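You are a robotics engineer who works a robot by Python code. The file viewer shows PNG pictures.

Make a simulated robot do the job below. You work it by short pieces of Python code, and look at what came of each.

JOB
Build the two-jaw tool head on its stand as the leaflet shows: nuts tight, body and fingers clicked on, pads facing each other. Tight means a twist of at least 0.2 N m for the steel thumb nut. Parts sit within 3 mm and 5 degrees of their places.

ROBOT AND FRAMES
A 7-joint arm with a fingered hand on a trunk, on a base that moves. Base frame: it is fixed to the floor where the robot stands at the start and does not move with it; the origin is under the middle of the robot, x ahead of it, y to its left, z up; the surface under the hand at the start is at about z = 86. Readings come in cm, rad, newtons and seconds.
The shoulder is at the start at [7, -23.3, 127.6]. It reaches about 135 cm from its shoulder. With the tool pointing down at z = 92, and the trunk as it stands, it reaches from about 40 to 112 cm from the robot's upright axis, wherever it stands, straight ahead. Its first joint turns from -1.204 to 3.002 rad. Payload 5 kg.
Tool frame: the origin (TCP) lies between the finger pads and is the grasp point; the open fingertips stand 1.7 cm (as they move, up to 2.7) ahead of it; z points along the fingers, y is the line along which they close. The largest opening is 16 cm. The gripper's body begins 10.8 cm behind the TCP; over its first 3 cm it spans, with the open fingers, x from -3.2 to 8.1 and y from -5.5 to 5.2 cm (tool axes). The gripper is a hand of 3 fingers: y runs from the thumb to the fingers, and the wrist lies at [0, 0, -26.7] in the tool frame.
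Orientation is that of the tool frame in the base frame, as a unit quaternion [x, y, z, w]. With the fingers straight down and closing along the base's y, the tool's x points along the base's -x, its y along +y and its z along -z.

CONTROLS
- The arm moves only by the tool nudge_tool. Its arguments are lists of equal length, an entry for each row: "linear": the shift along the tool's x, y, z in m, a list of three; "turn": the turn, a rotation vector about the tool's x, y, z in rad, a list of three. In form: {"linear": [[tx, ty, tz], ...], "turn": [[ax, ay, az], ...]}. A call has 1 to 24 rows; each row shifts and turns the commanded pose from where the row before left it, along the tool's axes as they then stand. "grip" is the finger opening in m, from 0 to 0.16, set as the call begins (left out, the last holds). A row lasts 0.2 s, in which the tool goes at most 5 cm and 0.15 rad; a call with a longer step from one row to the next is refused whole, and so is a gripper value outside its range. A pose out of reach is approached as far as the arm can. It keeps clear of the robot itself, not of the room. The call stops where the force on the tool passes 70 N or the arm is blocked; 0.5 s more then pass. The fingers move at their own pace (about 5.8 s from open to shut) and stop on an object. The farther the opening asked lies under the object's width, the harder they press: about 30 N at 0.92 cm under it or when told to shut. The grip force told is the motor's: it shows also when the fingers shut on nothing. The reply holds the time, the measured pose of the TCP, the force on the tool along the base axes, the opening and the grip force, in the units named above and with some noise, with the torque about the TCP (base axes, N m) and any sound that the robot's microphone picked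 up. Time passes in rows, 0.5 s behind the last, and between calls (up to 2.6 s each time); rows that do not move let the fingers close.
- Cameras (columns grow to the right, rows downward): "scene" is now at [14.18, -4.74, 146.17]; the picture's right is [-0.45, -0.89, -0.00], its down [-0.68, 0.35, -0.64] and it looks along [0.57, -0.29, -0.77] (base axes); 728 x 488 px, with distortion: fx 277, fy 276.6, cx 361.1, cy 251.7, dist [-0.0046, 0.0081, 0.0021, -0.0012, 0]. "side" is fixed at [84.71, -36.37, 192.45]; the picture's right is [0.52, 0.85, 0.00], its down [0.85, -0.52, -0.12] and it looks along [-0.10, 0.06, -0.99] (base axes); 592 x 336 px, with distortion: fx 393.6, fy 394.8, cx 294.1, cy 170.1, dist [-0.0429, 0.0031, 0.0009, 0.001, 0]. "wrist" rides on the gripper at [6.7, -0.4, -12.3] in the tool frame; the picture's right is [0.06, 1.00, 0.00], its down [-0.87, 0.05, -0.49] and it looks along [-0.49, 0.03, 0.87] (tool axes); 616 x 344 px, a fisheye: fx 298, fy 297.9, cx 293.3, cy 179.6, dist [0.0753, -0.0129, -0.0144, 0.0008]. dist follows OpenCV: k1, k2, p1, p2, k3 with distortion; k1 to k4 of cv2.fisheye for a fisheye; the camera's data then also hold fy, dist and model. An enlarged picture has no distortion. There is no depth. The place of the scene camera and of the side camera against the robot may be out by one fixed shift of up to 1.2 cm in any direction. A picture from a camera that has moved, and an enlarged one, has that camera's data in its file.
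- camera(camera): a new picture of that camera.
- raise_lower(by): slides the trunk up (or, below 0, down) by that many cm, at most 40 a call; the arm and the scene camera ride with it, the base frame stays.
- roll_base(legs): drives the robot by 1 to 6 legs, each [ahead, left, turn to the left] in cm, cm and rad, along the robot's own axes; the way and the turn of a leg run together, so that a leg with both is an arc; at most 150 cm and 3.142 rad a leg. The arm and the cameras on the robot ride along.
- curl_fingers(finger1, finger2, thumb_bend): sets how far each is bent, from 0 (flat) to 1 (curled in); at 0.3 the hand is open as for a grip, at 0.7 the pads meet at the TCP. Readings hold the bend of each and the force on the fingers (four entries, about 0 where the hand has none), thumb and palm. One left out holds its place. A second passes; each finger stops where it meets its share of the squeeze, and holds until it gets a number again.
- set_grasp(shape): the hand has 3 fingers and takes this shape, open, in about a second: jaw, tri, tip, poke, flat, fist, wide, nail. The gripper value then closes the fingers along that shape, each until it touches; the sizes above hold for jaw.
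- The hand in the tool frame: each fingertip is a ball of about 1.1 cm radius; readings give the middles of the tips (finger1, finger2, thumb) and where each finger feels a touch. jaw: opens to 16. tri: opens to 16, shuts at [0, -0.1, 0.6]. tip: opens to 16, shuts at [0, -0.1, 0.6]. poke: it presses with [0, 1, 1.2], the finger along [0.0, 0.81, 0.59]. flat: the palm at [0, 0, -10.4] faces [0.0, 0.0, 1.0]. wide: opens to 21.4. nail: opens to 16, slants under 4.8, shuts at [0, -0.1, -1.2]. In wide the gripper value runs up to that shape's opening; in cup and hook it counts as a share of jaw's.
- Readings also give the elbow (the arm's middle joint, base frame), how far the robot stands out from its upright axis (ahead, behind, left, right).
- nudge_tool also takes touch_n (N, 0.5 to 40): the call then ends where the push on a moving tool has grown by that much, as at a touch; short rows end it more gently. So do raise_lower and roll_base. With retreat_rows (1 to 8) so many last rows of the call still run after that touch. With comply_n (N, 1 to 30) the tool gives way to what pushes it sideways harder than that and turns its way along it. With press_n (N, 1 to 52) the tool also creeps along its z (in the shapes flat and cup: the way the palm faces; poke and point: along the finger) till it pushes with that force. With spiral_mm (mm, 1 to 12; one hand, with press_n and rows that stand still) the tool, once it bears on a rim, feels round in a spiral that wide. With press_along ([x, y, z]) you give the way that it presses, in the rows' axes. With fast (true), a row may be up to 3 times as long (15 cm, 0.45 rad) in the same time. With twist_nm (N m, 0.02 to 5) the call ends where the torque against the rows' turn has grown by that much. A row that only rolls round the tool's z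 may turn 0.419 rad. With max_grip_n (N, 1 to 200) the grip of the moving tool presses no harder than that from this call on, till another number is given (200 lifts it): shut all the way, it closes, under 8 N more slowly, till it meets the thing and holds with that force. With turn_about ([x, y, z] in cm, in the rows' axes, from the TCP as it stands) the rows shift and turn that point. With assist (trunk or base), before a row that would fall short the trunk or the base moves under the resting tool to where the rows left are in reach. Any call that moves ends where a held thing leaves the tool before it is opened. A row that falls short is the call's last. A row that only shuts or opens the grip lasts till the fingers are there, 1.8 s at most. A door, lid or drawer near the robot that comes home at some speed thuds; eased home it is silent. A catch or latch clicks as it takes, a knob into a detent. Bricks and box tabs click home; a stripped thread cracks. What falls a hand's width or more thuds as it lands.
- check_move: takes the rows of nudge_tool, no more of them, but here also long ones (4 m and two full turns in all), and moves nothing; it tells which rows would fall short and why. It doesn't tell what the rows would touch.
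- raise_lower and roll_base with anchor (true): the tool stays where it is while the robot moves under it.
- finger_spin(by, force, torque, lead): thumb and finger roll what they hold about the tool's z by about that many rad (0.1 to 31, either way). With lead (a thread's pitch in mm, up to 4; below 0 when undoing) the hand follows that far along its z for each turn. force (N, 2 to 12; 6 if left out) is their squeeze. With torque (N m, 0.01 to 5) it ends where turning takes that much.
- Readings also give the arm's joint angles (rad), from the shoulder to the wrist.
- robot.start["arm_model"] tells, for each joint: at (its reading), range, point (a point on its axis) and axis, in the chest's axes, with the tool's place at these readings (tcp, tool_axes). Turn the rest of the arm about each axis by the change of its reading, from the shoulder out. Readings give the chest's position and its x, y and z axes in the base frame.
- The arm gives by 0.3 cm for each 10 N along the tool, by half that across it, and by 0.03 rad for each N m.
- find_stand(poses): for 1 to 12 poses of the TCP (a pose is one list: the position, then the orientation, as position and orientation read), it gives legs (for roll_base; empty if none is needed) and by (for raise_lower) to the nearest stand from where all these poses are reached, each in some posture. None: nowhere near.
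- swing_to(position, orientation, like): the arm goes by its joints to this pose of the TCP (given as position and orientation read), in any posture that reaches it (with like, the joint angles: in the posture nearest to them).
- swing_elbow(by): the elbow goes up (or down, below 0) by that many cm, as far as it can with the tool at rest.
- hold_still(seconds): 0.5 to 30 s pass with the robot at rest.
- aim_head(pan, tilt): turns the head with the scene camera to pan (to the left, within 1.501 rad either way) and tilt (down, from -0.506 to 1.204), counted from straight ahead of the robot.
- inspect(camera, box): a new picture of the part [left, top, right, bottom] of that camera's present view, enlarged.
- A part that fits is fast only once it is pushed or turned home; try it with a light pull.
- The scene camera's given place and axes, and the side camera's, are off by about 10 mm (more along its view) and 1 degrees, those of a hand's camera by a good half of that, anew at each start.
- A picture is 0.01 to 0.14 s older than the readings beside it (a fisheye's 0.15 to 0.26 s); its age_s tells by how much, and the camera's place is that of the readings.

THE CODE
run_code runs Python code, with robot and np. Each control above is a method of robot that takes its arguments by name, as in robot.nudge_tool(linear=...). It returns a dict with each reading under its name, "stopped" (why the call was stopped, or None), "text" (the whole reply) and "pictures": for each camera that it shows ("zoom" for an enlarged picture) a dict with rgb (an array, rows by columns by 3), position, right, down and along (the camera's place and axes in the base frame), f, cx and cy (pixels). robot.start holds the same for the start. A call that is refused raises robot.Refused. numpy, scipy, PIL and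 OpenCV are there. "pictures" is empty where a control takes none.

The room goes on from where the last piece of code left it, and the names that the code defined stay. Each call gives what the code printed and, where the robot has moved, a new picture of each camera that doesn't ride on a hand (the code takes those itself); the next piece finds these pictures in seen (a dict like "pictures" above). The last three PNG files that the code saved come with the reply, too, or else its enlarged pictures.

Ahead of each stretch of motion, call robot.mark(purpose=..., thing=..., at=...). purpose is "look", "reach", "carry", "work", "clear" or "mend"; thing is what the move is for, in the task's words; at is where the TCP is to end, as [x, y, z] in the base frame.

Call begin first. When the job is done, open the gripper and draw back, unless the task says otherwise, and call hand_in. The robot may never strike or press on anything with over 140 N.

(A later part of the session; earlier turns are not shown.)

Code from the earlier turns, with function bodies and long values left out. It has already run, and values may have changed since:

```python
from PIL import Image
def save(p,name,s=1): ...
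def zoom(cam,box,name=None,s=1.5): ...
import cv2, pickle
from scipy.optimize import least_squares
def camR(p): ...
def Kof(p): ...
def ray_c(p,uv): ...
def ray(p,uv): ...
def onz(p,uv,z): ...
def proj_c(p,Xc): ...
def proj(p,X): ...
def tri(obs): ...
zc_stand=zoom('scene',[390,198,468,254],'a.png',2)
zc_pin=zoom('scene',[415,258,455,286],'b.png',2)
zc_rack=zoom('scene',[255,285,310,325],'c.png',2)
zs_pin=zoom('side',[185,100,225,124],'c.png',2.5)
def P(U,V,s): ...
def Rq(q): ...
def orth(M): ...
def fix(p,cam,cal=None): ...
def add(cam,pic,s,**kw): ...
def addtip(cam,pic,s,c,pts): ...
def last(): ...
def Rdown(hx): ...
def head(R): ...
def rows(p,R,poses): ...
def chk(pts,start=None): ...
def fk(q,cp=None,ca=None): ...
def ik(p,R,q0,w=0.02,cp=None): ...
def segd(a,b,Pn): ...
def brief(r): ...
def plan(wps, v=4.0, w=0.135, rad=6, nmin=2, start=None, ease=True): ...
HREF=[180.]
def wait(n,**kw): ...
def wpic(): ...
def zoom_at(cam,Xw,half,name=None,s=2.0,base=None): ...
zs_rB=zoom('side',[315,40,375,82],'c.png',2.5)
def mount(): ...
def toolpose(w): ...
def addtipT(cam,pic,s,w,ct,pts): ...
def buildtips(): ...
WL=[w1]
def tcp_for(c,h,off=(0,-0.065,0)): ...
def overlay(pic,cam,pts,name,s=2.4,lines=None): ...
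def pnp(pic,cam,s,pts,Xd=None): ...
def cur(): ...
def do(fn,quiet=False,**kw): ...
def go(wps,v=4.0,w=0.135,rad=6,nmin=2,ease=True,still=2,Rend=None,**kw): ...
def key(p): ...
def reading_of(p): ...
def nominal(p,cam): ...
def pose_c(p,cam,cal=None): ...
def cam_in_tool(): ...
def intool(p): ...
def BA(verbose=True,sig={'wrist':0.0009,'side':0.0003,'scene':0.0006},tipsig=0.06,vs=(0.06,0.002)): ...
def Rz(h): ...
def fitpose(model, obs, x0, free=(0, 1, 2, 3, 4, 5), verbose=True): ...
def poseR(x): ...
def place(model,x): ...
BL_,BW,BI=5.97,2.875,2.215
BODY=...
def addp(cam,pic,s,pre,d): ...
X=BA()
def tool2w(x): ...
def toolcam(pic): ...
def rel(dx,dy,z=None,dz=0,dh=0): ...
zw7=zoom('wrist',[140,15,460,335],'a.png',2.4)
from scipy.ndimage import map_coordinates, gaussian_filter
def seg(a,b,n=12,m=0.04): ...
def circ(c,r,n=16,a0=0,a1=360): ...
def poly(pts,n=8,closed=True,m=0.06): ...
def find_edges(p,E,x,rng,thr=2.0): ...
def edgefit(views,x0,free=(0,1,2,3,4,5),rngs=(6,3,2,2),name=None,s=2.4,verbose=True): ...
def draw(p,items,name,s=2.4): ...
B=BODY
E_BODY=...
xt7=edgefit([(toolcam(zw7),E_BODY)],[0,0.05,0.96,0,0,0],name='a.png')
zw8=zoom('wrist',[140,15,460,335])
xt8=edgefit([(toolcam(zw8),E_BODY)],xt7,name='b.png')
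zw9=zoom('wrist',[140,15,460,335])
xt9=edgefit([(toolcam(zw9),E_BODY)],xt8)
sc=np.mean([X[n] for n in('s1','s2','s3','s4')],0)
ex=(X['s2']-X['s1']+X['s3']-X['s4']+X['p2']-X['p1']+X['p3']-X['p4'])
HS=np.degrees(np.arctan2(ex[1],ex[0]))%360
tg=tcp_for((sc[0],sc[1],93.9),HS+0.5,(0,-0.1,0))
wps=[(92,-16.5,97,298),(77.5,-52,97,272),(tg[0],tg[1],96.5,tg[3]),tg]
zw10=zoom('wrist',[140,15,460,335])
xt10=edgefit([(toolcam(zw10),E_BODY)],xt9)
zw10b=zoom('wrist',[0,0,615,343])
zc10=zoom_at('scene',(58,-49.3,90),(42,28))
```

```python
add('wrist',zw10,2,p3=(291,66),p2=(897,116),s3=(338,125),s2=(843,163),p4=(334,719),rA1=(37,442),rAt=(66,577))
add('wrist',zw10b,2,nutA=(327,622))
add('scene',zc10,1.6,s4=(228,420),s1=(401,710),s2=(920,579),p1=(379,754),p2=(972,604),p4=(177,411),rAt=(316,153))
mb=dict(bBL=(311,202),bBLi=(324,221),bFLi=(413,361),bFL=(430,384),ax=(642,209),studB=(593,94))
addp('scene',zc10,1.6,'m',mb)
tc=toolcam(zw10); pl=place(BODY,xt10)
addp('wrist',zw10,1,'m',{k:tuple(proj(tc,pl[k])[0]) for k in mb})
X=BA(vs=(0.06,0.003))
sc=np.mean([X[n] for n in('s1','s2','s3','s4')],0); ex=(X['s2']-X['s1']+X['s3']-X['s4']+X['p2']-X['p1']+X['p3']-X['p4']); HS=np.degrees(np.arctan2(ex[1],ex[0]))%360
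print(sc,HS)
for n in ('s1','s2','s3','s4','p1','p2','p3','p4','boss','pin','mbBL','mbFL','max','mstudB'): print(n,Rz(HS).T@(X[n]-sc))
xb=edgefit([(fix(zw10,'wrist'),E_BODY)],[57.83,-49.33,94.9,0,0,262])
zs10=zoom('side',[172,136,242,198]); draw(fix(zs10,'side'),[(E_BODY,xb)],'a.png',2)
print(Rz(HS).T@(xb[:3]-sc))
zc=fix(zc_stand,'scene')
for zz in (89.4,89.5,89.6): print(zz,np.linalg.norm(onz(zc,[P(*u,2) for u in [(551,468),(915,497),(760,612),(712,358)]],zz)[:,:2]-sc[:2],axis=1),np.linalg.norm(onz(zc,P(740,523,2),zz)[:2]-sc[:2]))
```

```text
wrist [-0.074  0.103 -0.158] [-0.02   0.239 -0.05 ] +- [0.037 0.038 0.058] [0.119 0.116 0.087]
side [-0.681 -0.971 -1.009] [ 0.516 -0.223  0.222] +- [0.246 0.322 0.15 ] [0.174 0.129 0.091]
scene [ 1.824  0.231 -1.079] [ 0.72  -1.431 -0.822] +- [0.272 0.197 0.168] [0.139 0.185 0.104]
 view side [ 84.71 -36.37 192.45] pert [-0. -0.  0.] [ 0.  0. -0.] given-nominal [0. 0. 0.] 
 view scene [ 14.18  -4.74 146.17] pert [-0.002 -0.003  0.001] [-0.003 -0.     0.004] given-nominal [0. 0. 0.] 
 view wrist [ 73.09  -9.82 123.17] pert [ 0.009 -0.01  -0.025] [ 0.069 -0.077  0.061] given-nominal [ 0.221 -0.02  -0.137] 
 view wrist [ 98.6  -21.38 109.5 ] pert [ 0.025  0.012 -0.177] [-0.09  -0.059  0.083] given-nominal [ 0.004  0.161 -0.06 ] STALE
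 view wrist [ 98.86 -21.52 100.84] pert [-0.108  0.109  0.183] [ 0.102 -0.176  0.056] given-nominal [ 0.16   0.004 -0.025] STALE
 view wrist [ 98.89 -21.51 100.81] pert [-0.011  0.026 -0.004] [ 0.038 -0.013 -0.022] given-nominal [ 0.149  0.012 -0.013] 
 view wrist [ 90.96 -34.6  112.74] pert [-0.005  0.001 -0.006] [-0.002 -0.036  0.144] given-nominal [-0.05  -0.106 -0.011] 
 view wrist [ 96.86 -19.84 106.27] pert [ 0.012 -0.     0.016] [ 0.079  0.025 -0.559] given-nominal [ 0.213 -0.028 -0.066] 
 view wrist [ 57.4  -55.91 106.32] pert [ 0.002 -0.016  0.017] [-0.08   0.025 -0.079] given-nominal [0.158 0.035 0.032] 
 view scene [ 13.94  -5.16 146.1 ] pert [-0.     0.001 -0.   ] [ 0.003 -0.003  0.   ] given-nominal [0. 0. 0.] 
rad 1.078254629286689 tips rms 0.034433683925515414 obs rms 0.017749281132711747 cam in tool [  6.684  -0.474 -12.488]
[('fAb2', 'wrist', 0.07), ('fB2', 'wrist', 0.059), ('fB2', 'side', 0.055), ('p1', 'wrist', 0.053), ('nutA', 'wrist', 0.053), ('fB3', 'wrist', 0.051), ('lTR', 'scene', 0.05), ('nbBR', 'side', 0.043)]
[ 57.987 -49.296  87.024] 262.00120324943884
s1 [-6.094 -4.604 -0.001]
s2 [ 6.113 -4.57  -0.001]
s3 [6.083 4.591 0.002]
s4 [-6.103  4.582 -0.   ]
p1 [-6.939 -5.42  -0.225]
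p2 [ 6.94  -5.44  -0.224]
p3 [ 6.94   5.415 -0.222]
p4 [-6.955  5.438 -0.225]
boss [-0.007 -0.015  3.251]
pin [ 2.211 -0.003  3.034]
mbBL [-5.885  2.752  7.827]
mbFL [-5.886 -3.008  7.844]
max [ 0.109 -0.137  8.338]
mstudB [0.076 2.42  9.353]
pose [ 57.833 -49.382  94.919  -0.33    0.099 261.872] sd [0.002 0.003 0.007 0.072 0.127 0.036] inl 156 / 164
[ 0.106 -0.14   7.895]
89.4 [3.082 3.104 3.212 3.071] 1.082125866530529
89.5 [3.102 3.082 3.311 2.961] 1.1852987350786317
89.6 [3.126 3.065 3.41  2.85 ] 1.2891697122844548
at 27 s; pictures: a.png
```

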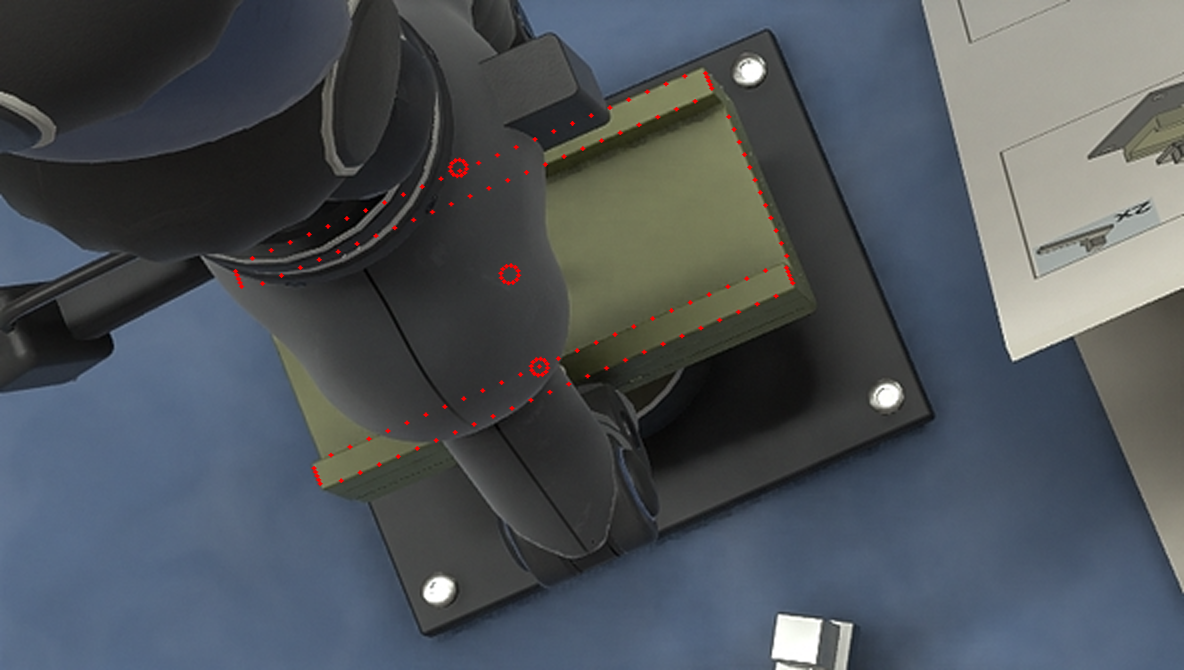

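```python
XS=np.array([sc[0],sc[1],86.78,0,0,HS])
E_STAND=poly([(-6.98,-5.48,0),(6.98,-5.48,0),(6.98,5.48,0),(-6.98,5.48,0)],30,m=0.03)
E_ST_A=np.vstack([seg((6.98,-5.3,0),(6.98,5.3,0),30),seg((0.5,5.48,0),(6.8,5.48,0),20),seg((2,-5.48,0),(6.8,-5.48,0),20)])
xs10=edgefit([(fix(zw10,'wrist'),E_ST_A)],XS,free=(0,1,2,5),rngs=(3,2,2)); print(xs10-XS)
r=go([rel(-0.106,0.14,dz=-1.05,dh=0.13)],v=0.6)
zw11=zoom('wrist',[140,15,460,335]); f=fix(zw11,'wrist')
xs11=edgefit([(f,E_ST_A)],xs10,free=(0,1,5),rngs=(5,3,2))
xb=edgefit([(f,E_BODY)],[sc[0],sc[1],cur()[0][2]+0.96,0,0,262])
print('offset',Rz(HS).T@(xb[:3]-XS[:3]-(xs11-xs10)[:3]),xb[5]-HS-(xs11-xs10)[5])
draw(f,[(E_BODY,xb),(E_ST_A,xs11)],'a.png',1.4)
```

```text
pose [ 57.994 -49.288  86.784   0.      0.    261.997] sd [0.005 0.003 0.011 0.05 ] inl 70 / 70
[ 0.007  0.007  0.004  0.     0.    -0.005]
rows 6
t 28.2 pos [57.82, -49.15, 93.11] head 262.46 tilt [ 0.16 -0.01] F [0.3, 0.1, -5.3] T [-0.03, 0.01, 0.04] gap 5.3 gf 9.3 stopped None
   ff [4.6, 4.6, 0.0, 0.0, 9.2, 0.1] tips [[1.45, 3.68, 0.63], [-1.54, 3.71, 0.56], [0.02, -3.9, 0.47]] q [2.238, 1.229, -2.346, 2.138, -1.344, 0.096, -0.6]
    {'mean force': [-0.1, 0.52, -4.77], 'touch': [[1.55, 2.86, 0.57], [-1.45, 2.95, 0.65], [0.01, -2.93, 0.51]], "joints allow a turn about the tool's z of": [3.491, -2.269]}
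pose [ 57.897 -49.214  86.784   0.      0.    262.036] sd [0.006 0.003 0.052] inl 51 / 70
pose [ 57.924 -49.185  94.072   0.058  -0.118 261.944] sd [0.002 0.003 0.007 0.062 0.117 0.035] inl 158 / 164
offset [-0.041  0.028  7.292] -0.09682254275156765
at 28 s; pictures: scene, side, a.png
```

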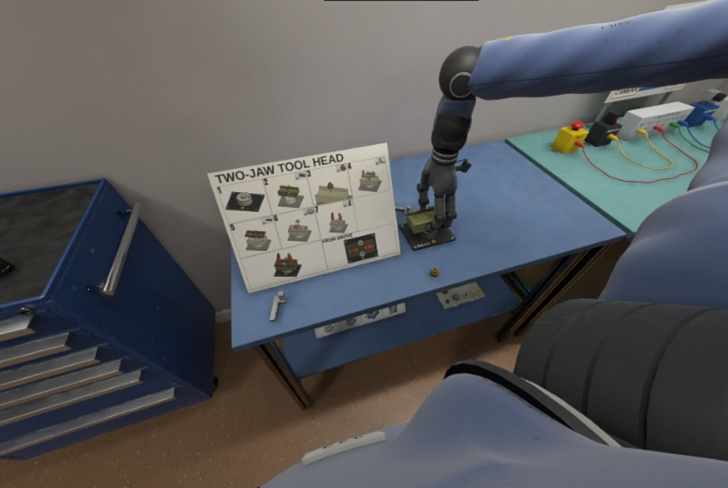

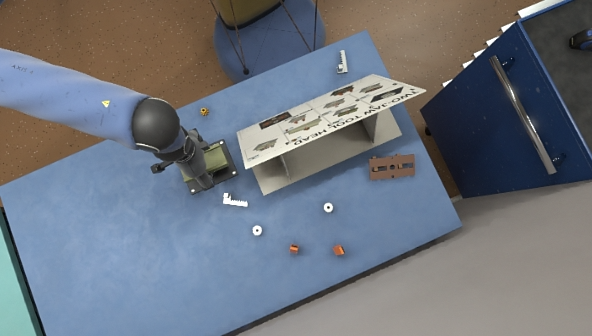

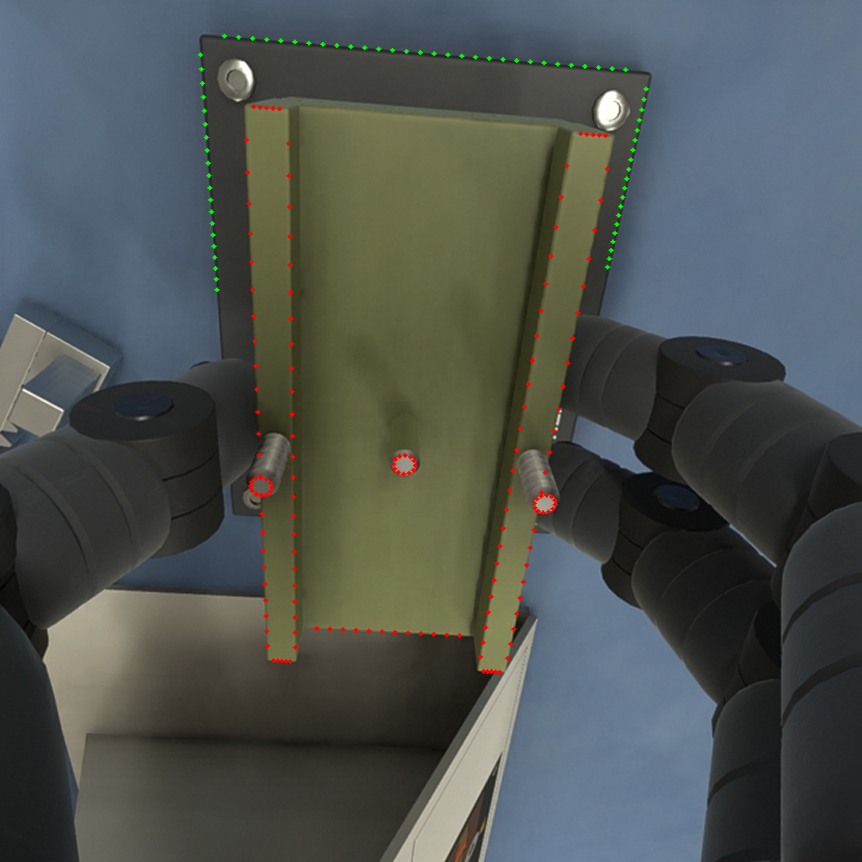

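```python
def down(d,step=0.15,dx=0,dy=0,**kw):
    n=int(np.ceil(abs(d)/step)); p,R=cur(); h=head(R); w=Rz(h)@np.array([dx,dy,0])
    L=[(R.T@(np.array([0,0,-d/n])+(w if i==0 else 0))/100).tolist() for i in range(n)]
    return do('nudge_tool',linear=L,turn=[[0,0,0]]*n,**kw)
r=down(1.9,0.15,dx=0.03,dy=-0.02,touch_n=6)
zw12=zoom('wrist',[140,15,460,335]); f=fix(zw12,'wrist')
xt12=edgefit([(toolcam(zw12),E_BODY)],xt10)
xs12=edgefit([(f,E_ST_A)],xs10,free=(0,1,2,5),rngs=(5,3,2))
xb=edgefit([(f,E_BODY)],[sc[0],sc[1],cur()[0][2]+xt12[2],0,0,262])
print('offset',Rz(HS).T@(xb[:3]-XS[:3]-(xs12-xs10)[:3]),xb[5]-HS-(xs12-xs10)[5])
zc12=zoom_at('scene',(58,-49.3,90),(36,24),'a.png',1.3)
```

```text
t 30.7 pos [57.8, -49.26, 91.95] head 262.46 tilt [ 0.16 -0.01] F [-1.6, -0.9, -2.7] T [0.0, 0.0, -0.02] gap 5.36 gf 9.7 stopped stopped in row 10: the force on the tool changed by as much as was asked; the commanded pose now lies on the row's line, as far along as the tool got
   ff [5.1, 4.9, 0.1, 0.0, 9.0, 0.1] tips [[1.45, 3.68, 0.63], [-1.54, 3.71, 0.56], [0.02, -3.9, 0.47]] q [2.217, 1.23, -2.346, 2.133, -1.332, 0.08, -0.606]
    {'touch': [[1.54, 2.91, 0.58], [-1.53, 2.89, 0.67], [0.0, -2.91, 0.5]], "joints allow a turn about the tool's z of": [3.491, -2.269], 'stopped in row 10': "the force on the tool changed by as much as was asked; the commanded pose now lies on the row's line, as far along as the tool got"}
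pose [ 0.02   0.096  0.99  -0.144 -0.06  -0.506] sd [0.003 0.002 0.006 0.134 0.062 0.033] inl 159 / 164
pose [ 57.869 -49.304  86.828   0.      0.    262.032] sd [0.004 0.003 0.009 0.046] inl 70 / 70
pose [ 57.89  -49.293  92.941  -0.037   0.01  261.955] sd [0.002 0.003 0.006 0.064 0.131 0.034] inl 159 / 164
offset [-0.022  0.024  6.117] -0.08145535569178719
at 31 s; pictures: scene, side, a.png
```

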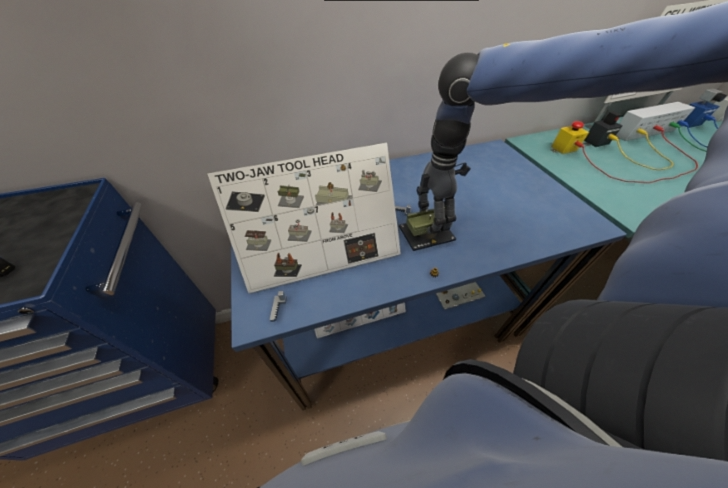

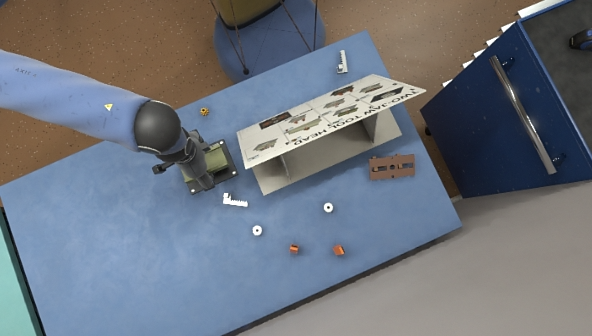

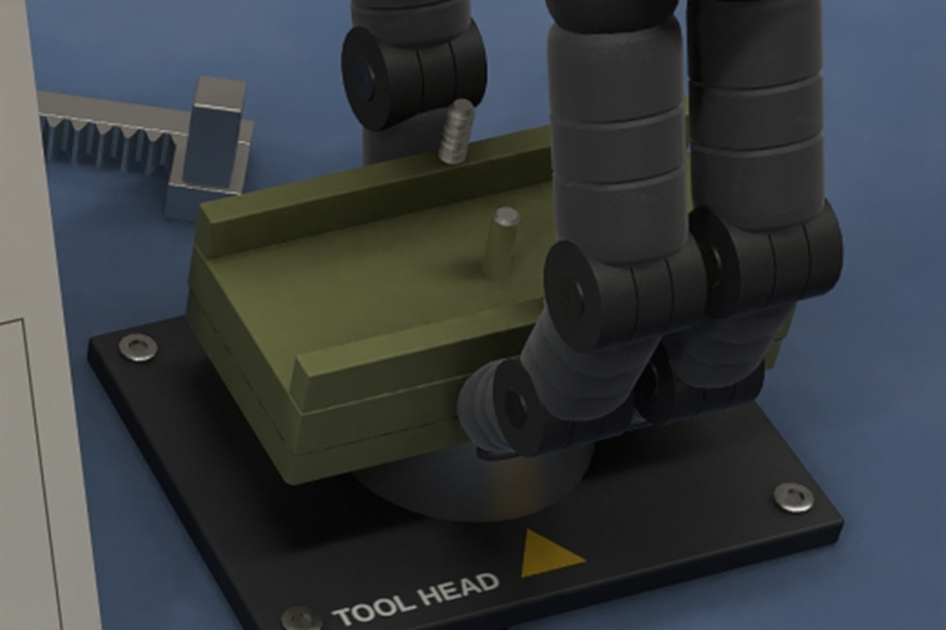

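```python
def bodycheck(xt0):
    z=zoom('wrist',[140,15,460,335]); f=fix(z,'wrist')
    xt=edgefit([(toolcam(z),E_BODY)],xt0,rngs=(10,5,3,2))
    xs=edgefit([(f,E_ST_A)],xs10,free=(0,1,2,5),rngs=(6,3,2),verbose=False)
    p,R=cur(); q=p+R@Rdown(0).T@xt[:3]
    xb=edgefit([(f,E_BODY)],[*q,0,0,262],verbose=False)
    print('body on stand',Rz(HS).T@(xb[:3]-XS[:3]-(xs-xs10)[:3]),xb[3:5],xb[5]-HS-(xs-xs10)[5]); return z,xt
robot.mark(purpose='work',thing='body',at=[57.8,-49.3,91.7])
r=wait(8,grip=0.046,press_n=15)
z,xt13=bodycheck(xt12); save(z,'a.png',1)
```

```text
t 33.2 pos [57.73, -49.13, 91.73] head 262.46 tilt [ 0.15 -0.17] F [-1.8, -4.3, 10.9] T [-0.03, 0.06, 0.0] gap 5.31 gf 23.1 stopped None
   ff [12.3, 12.3, 0.0, 0.1, 23.6, 0.0] tips [[1.45, 3.68, 0.63], [-1.54, 3.71, 0.56], [0.03, -3.76, 0.36]] q [2.206, 1.227, -2.342, 2.129, -1.328, 0.079, -0.606]
    {'mean force': [-2.99, -3.22, 10.08], 'touch': [[1.51, 2.93, 0.57], [-1.43, 2.9, 0.61], [-0.03, -2.91, 0.46]], "joints allow a turn about the tool's z of": [3.491, -2.269], 'heard': 'snap'}
pose [ 0.042  0.052  1.109 -0.002  0.073 -0.492] sd [0.003 0.002 0.006 0.118 0.056 0.033] inl 158 / 164
body on stand [-13.696  -6.85   -8.085] [-0.117 -0.176] -179.78062312272732
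at 33 s; pictures: scene, side, a.png
```

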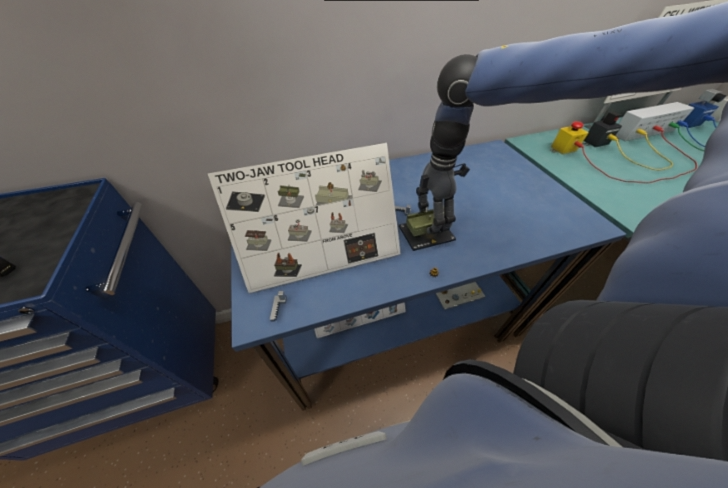

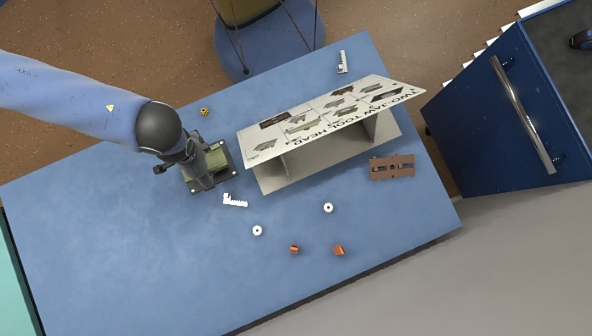

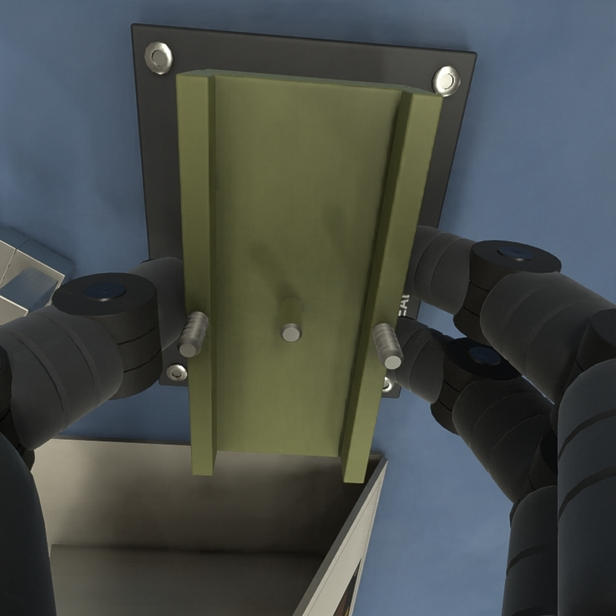

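```python
r=do('nudge_tool',linear=[[0,0,-0.0015]]*3+[[0,0,0]]*3,turn=[[0,0,0]]*6)
def edgefit(views,x0,free=(0,1,2,3,4,5),rngs=(6,3,2,2),name=None,s=2.4,verbose=True,prior=(0.5,0.5,0.5,10,10,10)):
    x=np.array(x0,float); x0=x.copy(); free=list(free); pr=np.array(prior,float)
    for rng in rngs:
        M=[find_edges(p,E,x,rng) for p,E in views]
        def f(y):
            xx=x.copy(); xx[free]=y; R=poseR(xx)
            return np.r_[np.concatenate([(((proj(p,E[:,:3]@R.T+xx[:3])-m)*n).sum(1))[ok] for (p,E),(m,n,ok) in zip(views,M)])/0.5,((xx-x0)/pr)[free]]
        r=least_squares(f,x[free],loss='cauchy',f_scale=max(1,rng/2),x_scale='jac'); x[free]=r.x
    if verbose: print('pose',x,'sd',np.sqrt(np.diag(np.linalg.pinv(r.jac.T@r.jac))),'inl',int((abs(r.fun[:-len(free)])<2).sum()),'/',sum(len(E) for p,E in views))
    if name:
        for (p,E),nm in zip(views,[name] if isinstance(name,str) else name): draw(p,[(E,x)],nm,s)
    return x
def bodycheck(xt0):
    z=zoom('wrist',[140,15,460,335]); f=fix(z,'wrist')
    xt=edgefit([(toolcam(z),E_BODY)],xt0,rngs=(10,5,3,2))
    xs=edgefit([(f,E_ST_A)],xs10,free=(0,1,2,5),rngs=(12,6,3,2))
    p,R=cur(); q=p+R@Rdown(0).T@xt[:3]
    xb=edgefit([(f,E_BODY)],[*q,0,0,262],verbose=False)
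    print('body on stand',Rz(HS).T@(xb[:3]-XS[:3]-(xs-xs10)[:3]),xb[3:5],xb[5]-HS-(xs-xs10)[5]); return z,xt
z,xt14=bodycheck(xt13); save(z,'a.png',0.6)
```

```text
t 34.5 pos [57.83, -49.16, 91.82] head 262.46 tilt [0. 0.] F [-2.8, -1.2, -0.3] T [-0.04, 0.09, 0.03] gap 5.31 gf 22.9 stopped None
   ff [12.2, 12.5, 0.1, 0.0, 22.0, 0.0] tips [[1.45, 3.68, 0.63], [-1.54, 3.71, 0.56], [0.03, -3.76, 0.36]] q [2.206, 1.229, -2.339, 2.131, -1.332, 0.079, -0.606]
    {'mean force': [-2.85, -1.59, 0.83], 'touch': [[1.48, 2.93, 0.63], [-1.56, 2.91, 0.6], [-0.04, -2.84, 0.37]], "joints allow a turn about the tool's z of": [3.491, -2.269]}
pose [ 0.036  0.055  1.064  0.     0.057 -0.485] sd [0.003 0.002 0.006 0.137 0.059 0.033] inl 160 / 164
pose [ 57.883 -49.209  86.875   0.      0.    262.036] sd [0.004 0.003 0.009 0.046] inl 70 / 70
body on stand [-0.014  0.002  6.013] [ 0.052 -0.007] -0.06973941289061258
at 35 s; pictures: scene, side, a.png
```

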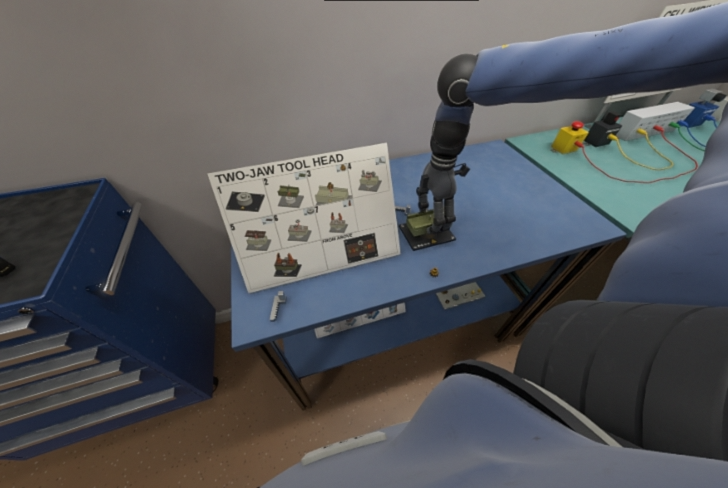

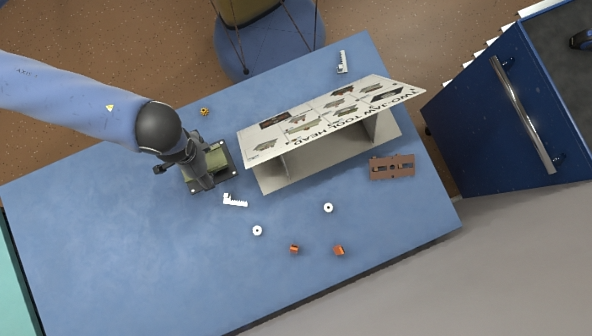

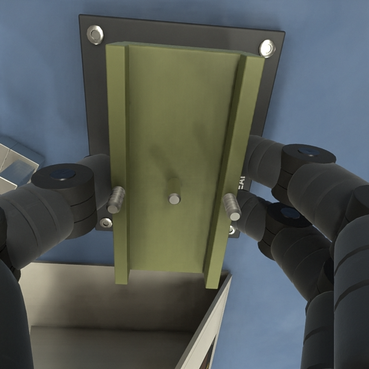

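```python
r=do('nudge_tool',linear=[[0,0,-0.0013]]*3+[[0,0,0]]*3,turn=[[0,0,0]]*6)
z,xt15=bodycheck(xt14); save(z,'a.png',0.4)
```

```text
t 35.8 pos [57.65, -49.24, 91.75] head 262.46 tilt [0. 0.] F [-0.6, -2.8, -10.2] T [-0.06, 0.06, -0.02] gap 5.29 gf 22.7 stopped None
   ff [10.7, 10.4, 0.0, 0.0, 21.6, 0.1] tips [[1.45, 3.68, 0.63], [-1.54, 3.71, 0.56], [0.0, -3.84, 0.5]] q [2.208, 1.23, -2.337, 2.135, -1.335, 0.079, -0.602]
    {'mean force': [-0.24, -2.77, -9.85], 'touch': [[1.49, 2.95, 0.64], [-1.47, 2.86, 0.55], [0.07, -2.88, 0.59]], "joints allow a turn about the tool's z of": [3.491, -2.269]}
pose [ 0.039  0.08   0.998 -0.035  0.04  -0.471] sd [0.003 0.002 0.006 0.134 0.06  0.034] inl 157 / 164
pose [ 57.722 -49.294  86.738   0.      0.    262.065] sd [0.004 0.003 0.009 0.046] inl 70 / 70
body on stand [-0.013  0.007  6.014] [0.046 0.044] -0.07561271945718318
at 36 s; pictures: scene, side, a.png
```

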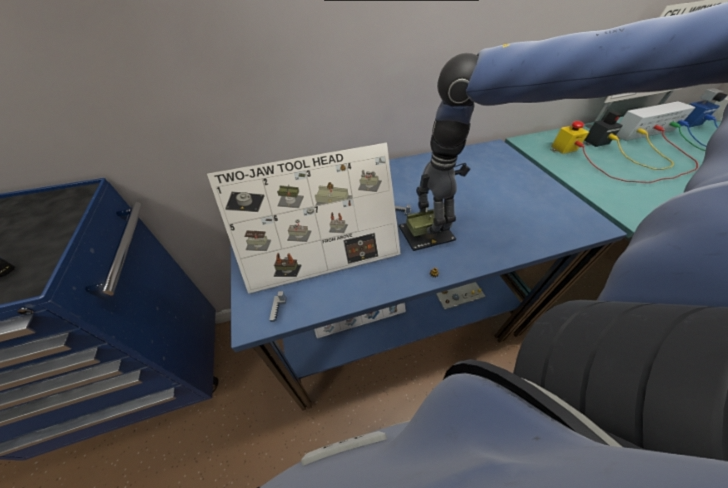

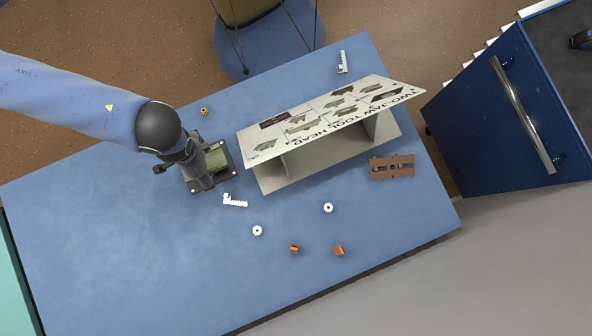

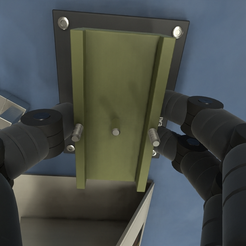

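```python
XB=np.array([sc[0],sc[1],86.78+6.014,0,0,HS-0.05])
# leaflet top view: homography on the cover's corners
src=np.float32([(371,431),(1029,273),(1071,567),(427,728)]); dst=np.float32([(-6.18,2.88),(6.18,2.88),(6.18,-2.88),(-6.18,-2.88)])
Hh=cv2.getPerspectiveTransform(src,dst)
pts=dict(plate1=(298,300),plate2=(1050,124),plate3=(1134,687),plate4=(407,872),nutB=(705,367),nutF=(750,631),ax=(728,499),fL1=(469,509),fL2=(575,485),fL3=(592,587),fL4=(486,613),fR1=(863,412),fR2=(967,387),fR3=(982,491),fR4=(879,517),slotL=(417,539),slotLi=(642,485),slotRi=(801,447),slotR=(1021,393))
for n,u in pts.items(): print(n,cv2.perspectiveTransform(np.float32([[u]]),Hh)[0,0],end='; ')
print()
# rack geometry (rack B, side + scene)
pc=np.mean([X['rBp%d'%i] for i in (1,2,3,4)],0); e=X['rB2']-X['rB1']; hB=np.degrees(np.arctan2(e[1],e[0])); print(pc,hB)
loc=lambda q:(np.array(q)-pc)@Rz(hB)
for n in ('rB1','rB2','rB3','rB4','rB5','rBp1','rBp2','rBp3','rBp4'): print(n,loc(X[n]),end='; ')
zc=fix(zc_rack,'scene'); zt=X['rB1'][2]
print('\ntips',loc(onz(zc,[P(*u,2) for u in [(655,458),(644,514),(634,570),(623,626),(612,683),(601,740),(590,798)]],zt)))
print('roots',loc(onz(zc,[P(*u,2) for u in [(619,434),(609,489),(598,545),(587,601),(576,657),(565,714),(554,772)]],zt)))
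print('side tips',loc(onz(fix(zs_rB,'side'),[P(*u,2.5) for u in [(668,443),(661,402),(655,361),(648,320),(641,279),(635,238)]],zt)))
print('bottom',tri([(zc,P(863,315,2)),(fix(zs_rB,'side'),P(589,683,2.5))]))
# pinion
zp=fix(zs_pin,'side'); zq=fix(zc_pin,'scene'); pt=X['pinion']; print('pinion top',pt)
tips_s=[(675,261),(762,261),(832,311),(860,394),(831,478),(759,531),(671,533),(599,481),(570,400)]
for zz in (87.1,87.2,87.3):
    a=onz(zp,[P(*u,2.5) for u in tips_s],zz)-pt; b=onz(zq,[P(*u,2) for u in [(630,420),(610,484),(642,548),(716,593),(799,598),(862,563),(884,500)]],zz)-pt
    print(zz,np.hypot(a[:,0],a[:,1]),np.hypot(b[:,0],b[:,1]),np.degrees(np.arctan2(a[:,1],a[:,0]))%36,np.degrees(np.arctan2(b[:,1],b[:,0]))%36)
print('hub r',np.linalg.norm(onz(zp,[P(*u,2.5) for u in [(606,357),(685,281),(611,357),(758,357),(644,362),(733,362),(636,357)]],pt[2])-pt,axis=1), np.linalg.norm(onz(zq,[P(*u,2) for u in [(690,410),(848,430)]],pt[2]-0.05)-pt,axis=1))
zl3=zoom('scene',[322,178,346,196],'a.png',1.3)
zl4=zoom('scene',[358,166,388,188],'b.png',1.3)
zl5=zoom('scene',[246,230,274,248],'c.png',1.3)
```

```text
plate1 [-7.021  5.551]; plate2 [6.958 5.533]; plate3 [ 7.057 -5.526]; plate4 [-7.033 -5.527]; nutB [-0.02   2.582]; nutF [ 0.005 -2.57 ]; ax [0.002 0.027]; fL1 [-4.701  1.017]; fL2 [-2.727  0.984]; fL3 [-2.743 -0.996]; fL4 [-4.737 -0.993]; fR1 [2.731 1.038]; fR2 [4.722 1.032]; fR3 [ 4.715 -1.001]; fR4 [ 2.725 -1.012]; slotL [-5.725  0.697]; slotLi [-1.518  0.681]; slotRi [1.491 0.666]; slotR [5.71  0.672]; 
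[53.802 -3.572 89.604] 155.99961583323847
rB1 [-0.895 -2.156 -2.495]; rB2 [ 5.661 -2.156 -2.494]; rB3 [ 5.66  -1.256 -2.494]; rB4 [-0.876  0.683 -2.494]; rB5 [ 0.875  0.683 -2.494]; rBp1 [-0.556 -0.569 -0.001]; rBp2 [-0.559  0.564 -0.   ]; rBp3 [0.558 0.565 0.   ]; rBp4 [ 0.557 -0.561  0.   ]; 
tips [[ 1.457 -0.839 -2.495]
 [ 2.098 -0.842 -2.495]
 [ 2.732 -0.835 -2.495]
 [ 3.357 -0.838 -2.495]
 [ 3.986 -0.84  -2.495]
 [ 4.608 -0.841 -2.495]
 [ 5.232 -0.84  -2.495]]
roots [[ 1.168 -1.253 -2.495]
 [ 1.801 -1.245 -2.495]
 [ 2.438 -1.246 -2.495]
 [ 3.067 -1.247 -2.495]
 [ 3.688 -1.247 -2.495]
 [ 4.313 -1.246 -2.495]
 [ 4.942 -1.243 -2.495]]
side tips [[ 2.149 -0.828 -2.495]
 [ 2.774 -0.819 -2.495]
 [ 3.399 -0.825 -2.495]
 [ 4.026 -0.817 -2.495]
 [ 4.654 -0.808 -2.495]
 [ 5.281 -0.814 -2.495]]
bottom (array([54.309, -4.529, 85.987]), [0.021333670073442064, 0.021333670073447147])
pinion top [ 44.138 -42.28   88.219]
87.1 [1.184 1.182 1.171 1.177 1.178 1.187 1.179 1.154 1.171] [1.173 1.163 1.161 1.164 1.164 1.16  1.187] [21.866 23.159 23.784 23.31  23.156 23.724 24.717 23.928 23.789] [22.508 24.003 23.435 24.313 23.564 23.149 23.963]
87.2 [1.149 1.161 1.172 1.2   1.214 1.221 1.2   1.152 1.147] [1.148 1.19  1.225 1.242 1.228 1.185 1.162] [21.152 21.605 21.952 21.919 22.702 24.343 26.194 25.793 25.255] [26.32  27.671 25.626 24.228 21.325 19.442 20.204]
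87.3 [1.113 1.141 1.174 1.224 1.249 1.255 1.221 1.151 1.124] [1.129 1.221 1.291 1.321 1.293 1.215 1.141] [20.393 19.994 20.126 20.58  22.274 24.928 27.621 27.661 26.782] [30.283 31.165 27.595 24.153 19.31  15.902 16.293]
hub r [0.612 0.631 0.572 0.607 0.308 0.41  0.371] [0.675 0.664]
at 36 s; pictures: a.png, b.png, c.png
```

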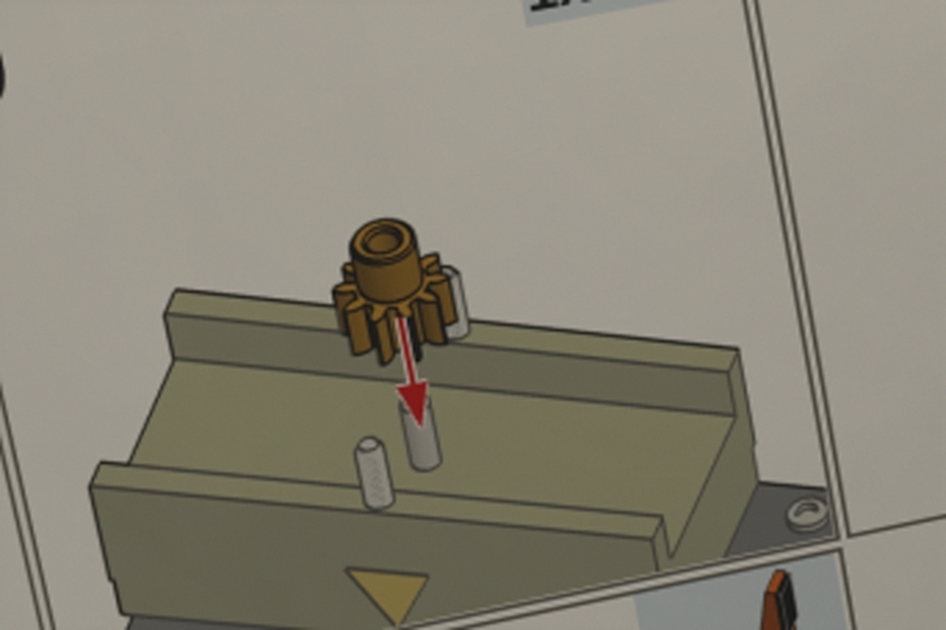

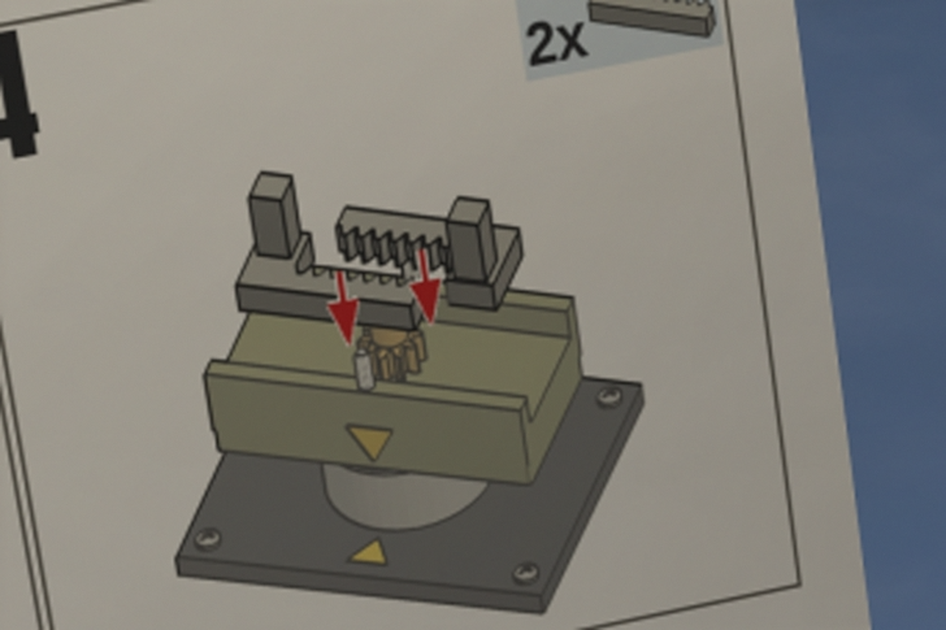

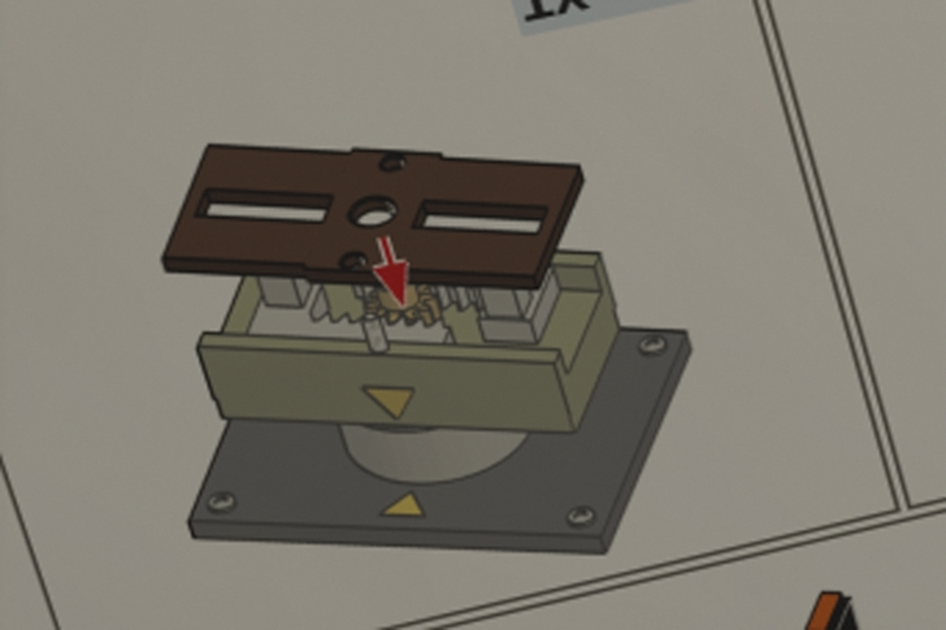

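```python
robot.mark(purpose='clear',thing='body',at=[57.8,-49.2,92.0])
r=do('set_grasp',shape='tip')
print(r['text'])
save(WL[-1],'a.png',1)
```

```text
t 36.7 pos [57.81, -49.22, 91.91] head 262.46 tilt [0.17 0.15] F [0.0, -1.1, -1.0] T [0.0, -0.02, -0.02] gap 14.95 gf 0.0 stopped None
   ff [0.0, 0.0, 0.0, 0.1, 0.0, 0.0] tips [[1.58, 8.83, 0.61], [-1.54, 8.56, 0.81], [-0.04, -8.87, 0.63]] q [2.208, 1.23, -2.335, 2.133, -1.335, 0.08, -0.606]
time: 36.7
position: [57.81, -49.22, 91.91]
orientation: [-0.659, 0.752, 0.0, 0.002]
wrist_force: [0.0, -1.1, -1.0]
torque: [0.0, -0.02, -0.02]
finger_gap: 14.95
gripper_force: 0.0
shape: tip
bend: [0.31, 0.33, 0.33]
finger forces: [0.0, 0.0, 0.0, 0.1, 0.0, 0.0]
fingertips: [[1.58, 8.83, 0.61], [-1.54, 8.56, 0.81], [-0.04, -8.87, 0.63]]
joint angles: [2.208, 1.23, -2.335, 2.133, -1.335, 0.08, -0.606]
elbow: [25.86, -75.38, 137.97]
trunk travel left (down, up): [-66.5, 27.5]
robot x, y, heading: [-0.19, 0.05, 0.0]
stands out: [68.3, 28.0, 28.0, 85.7]
chest position: [0.42, -0.84, 127.63]
chest axes: [[1.0, 0.0001, -0.0031], [-0.0001, 1.0, 0.0057], [0.0031, -0.0057, 1.0]]
head pan, tilt: [-0.469, 0.867]
at 37 s; pictures: scene, side, a.png
```

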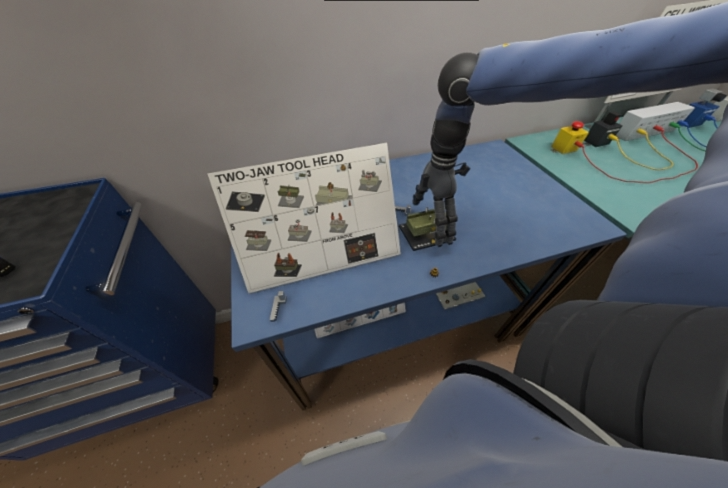

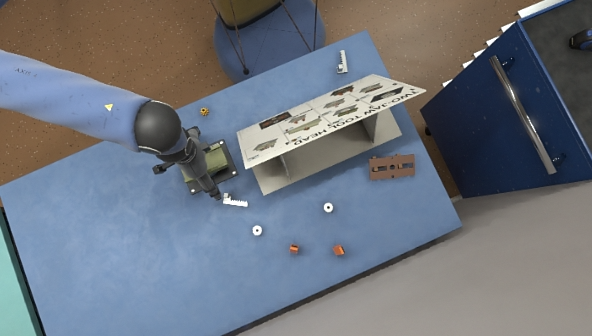

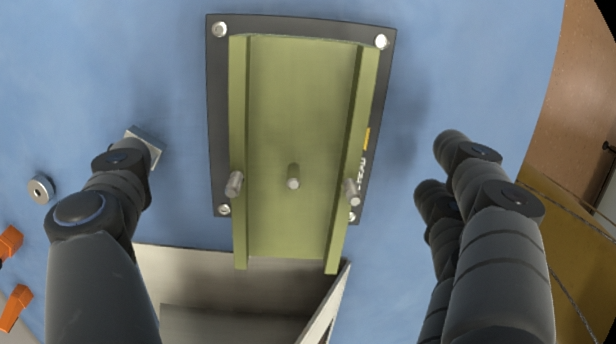

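```python
z16=zoom('wrist',[140,15,460,335])
robot.mark(purpose='reach',thing='pinion',at=[44.1,-42.3,88.4])
HREF[0]=262
r=go([(57.3,-49.0,98.5,258),(44.14,-42.28,98,205),(44.14,-42.28,93.5,199)],v=1.6,w=0.1,rad=4,grip=0.03)
zw17=zoom('wrist',[170,50,420,300]); overlay(zw17,'wrist',{'p':X['pinion']},'a.png',1.5)
zc17=zoom_at('scene',(44.1,-42.3,94),(45,30),'b.png',1.2)
```

```text
rows 20
t 41.0 pos [43.94, -42.21, 93.5] head 199.11 tilt [-0.04 -0.47] F [0.0, -0.4, -1.0] T [0.0, 0.02, 0.01] gap 2.89 gf 0.2 stopped None
   ff [0.0, 0.0, 0.1, 0.1, 0.1, 0.1] tips [[1.44, 2.51, 0.63], [-1.53, 2.51, 0.61], [0.01, -2.73, 0.47]] q [2.306, 1.311, -2.342, 2.499, -1.41, 0.052, 0.792]
    {'mean force': [-0.23, -0.22, -0.48], "joints allow a turn about the tool's z of": [2.094, -3.665]}
at 41 s; pictures: scene, side, a.png, b.png
```

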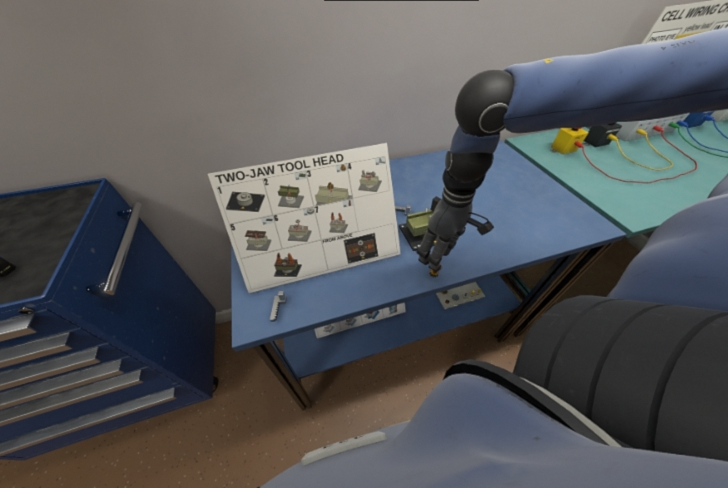

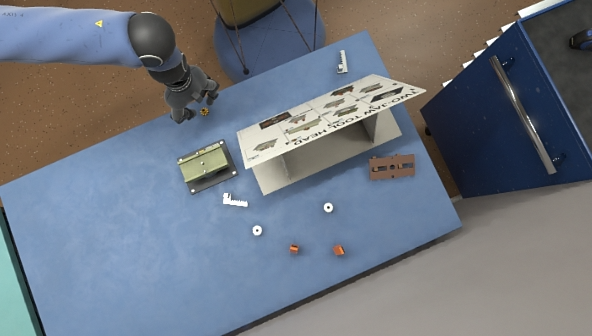

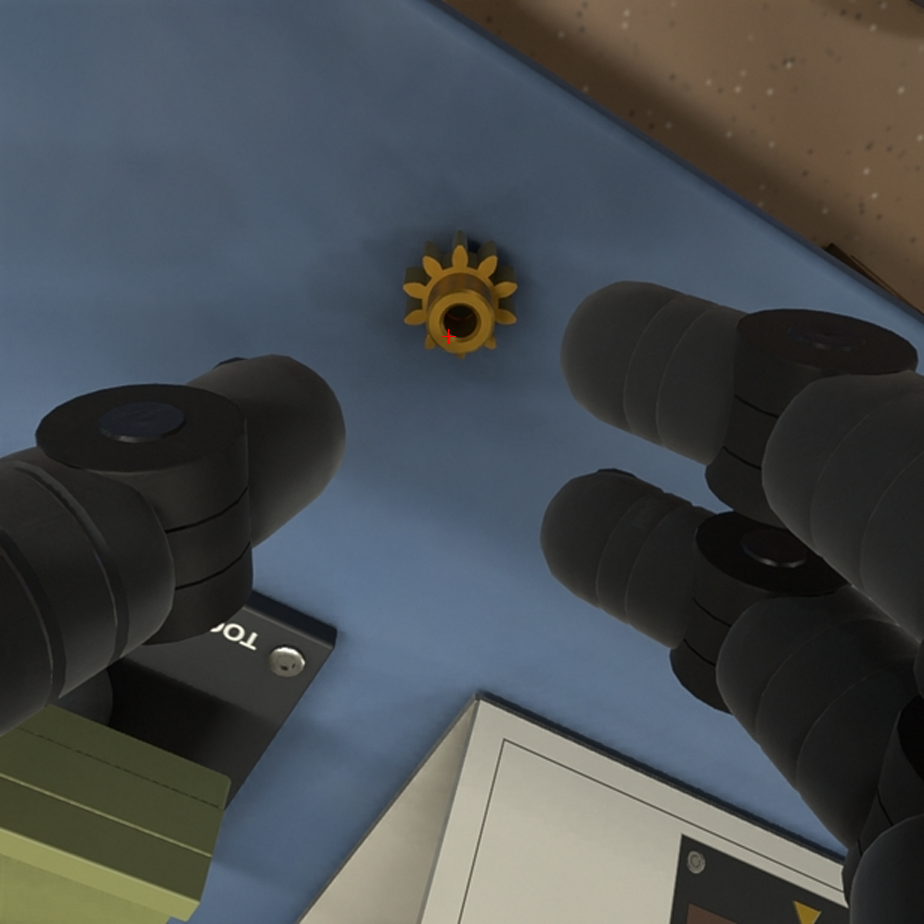

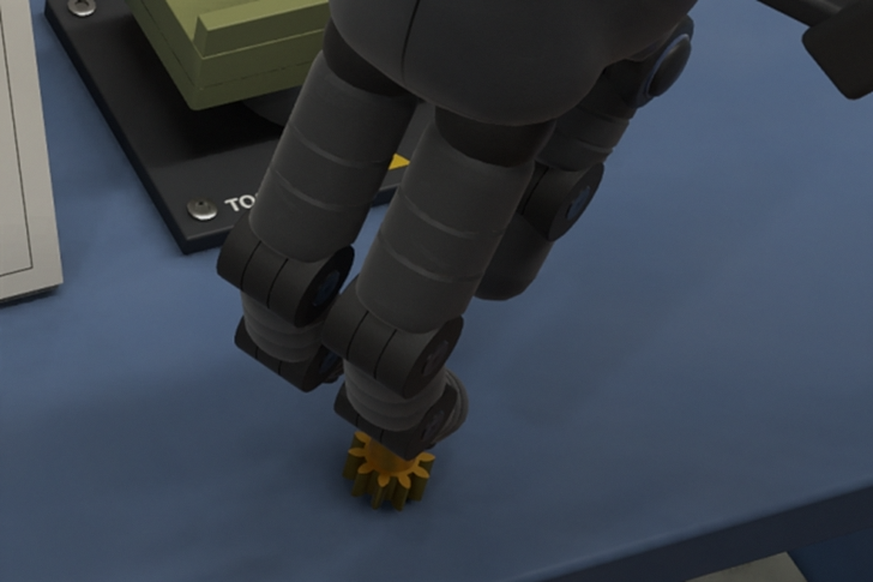

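```python
def tooth(a):
    prof=[(0.80,0.128),(0.88,0.142),(0.95,0.146),(1.02,0.128),(1.09,0.096),(1.16,0.052)]
    out=[]
    for sg in (1,-1):
        for (r0,w0_),(r1,w1_) in zip(prof,prof[1:]): out.append(seg((r0,sg*w0_,-1.12),(r1,sg*w1_,-1.12),1,0.5))
    out.append(seg((1.19,-0.02,-1.12),(1.19,0.02,-1.12),1,0.5))
    E=np.vstack(out); return np.c_[E[:,:3]@Rz(a).T,E[:,3:]@Rz(a).T]
def E_PIN(teeth=range(10)): return np.vstack([circ((0,0,-0.07),0.335,20),circ((0,0,0),0.60,20)]+[tooth(36*k) for k in teeth])
xp=edgefit([(fix(zs_pin,'side'),E_PIN()),(fix(zc_pin,'scene'),E_PIN())],[*X['pinion'],0,0,23.6],free=(0,1,2,5))
zw17b=zoom('wrist',[262,100,328,166])
tc=toolcam(zw17); p0=onz(tc,P(460,321,1.5),88.22-93.5)
xt=edgefit([(toolcam(zw17b),E_PIN(range(-3,4)))],[*p0,0,0,203.6-199.1],free=(0,1,2,5),name='a.png',s=1.2)
```

```text
pose [ 44.142 -42.283  88.223   0.      0.     23.181] sd [0.001 0.002 0.003 0.066] inl 228 / 300
pose [-0.035 -0.125 -5.612  0.     0.     4.133] sd [0.009 0.001 0.026 0.072] inl 81 / 117
at 41 s; pictures: a.png
```

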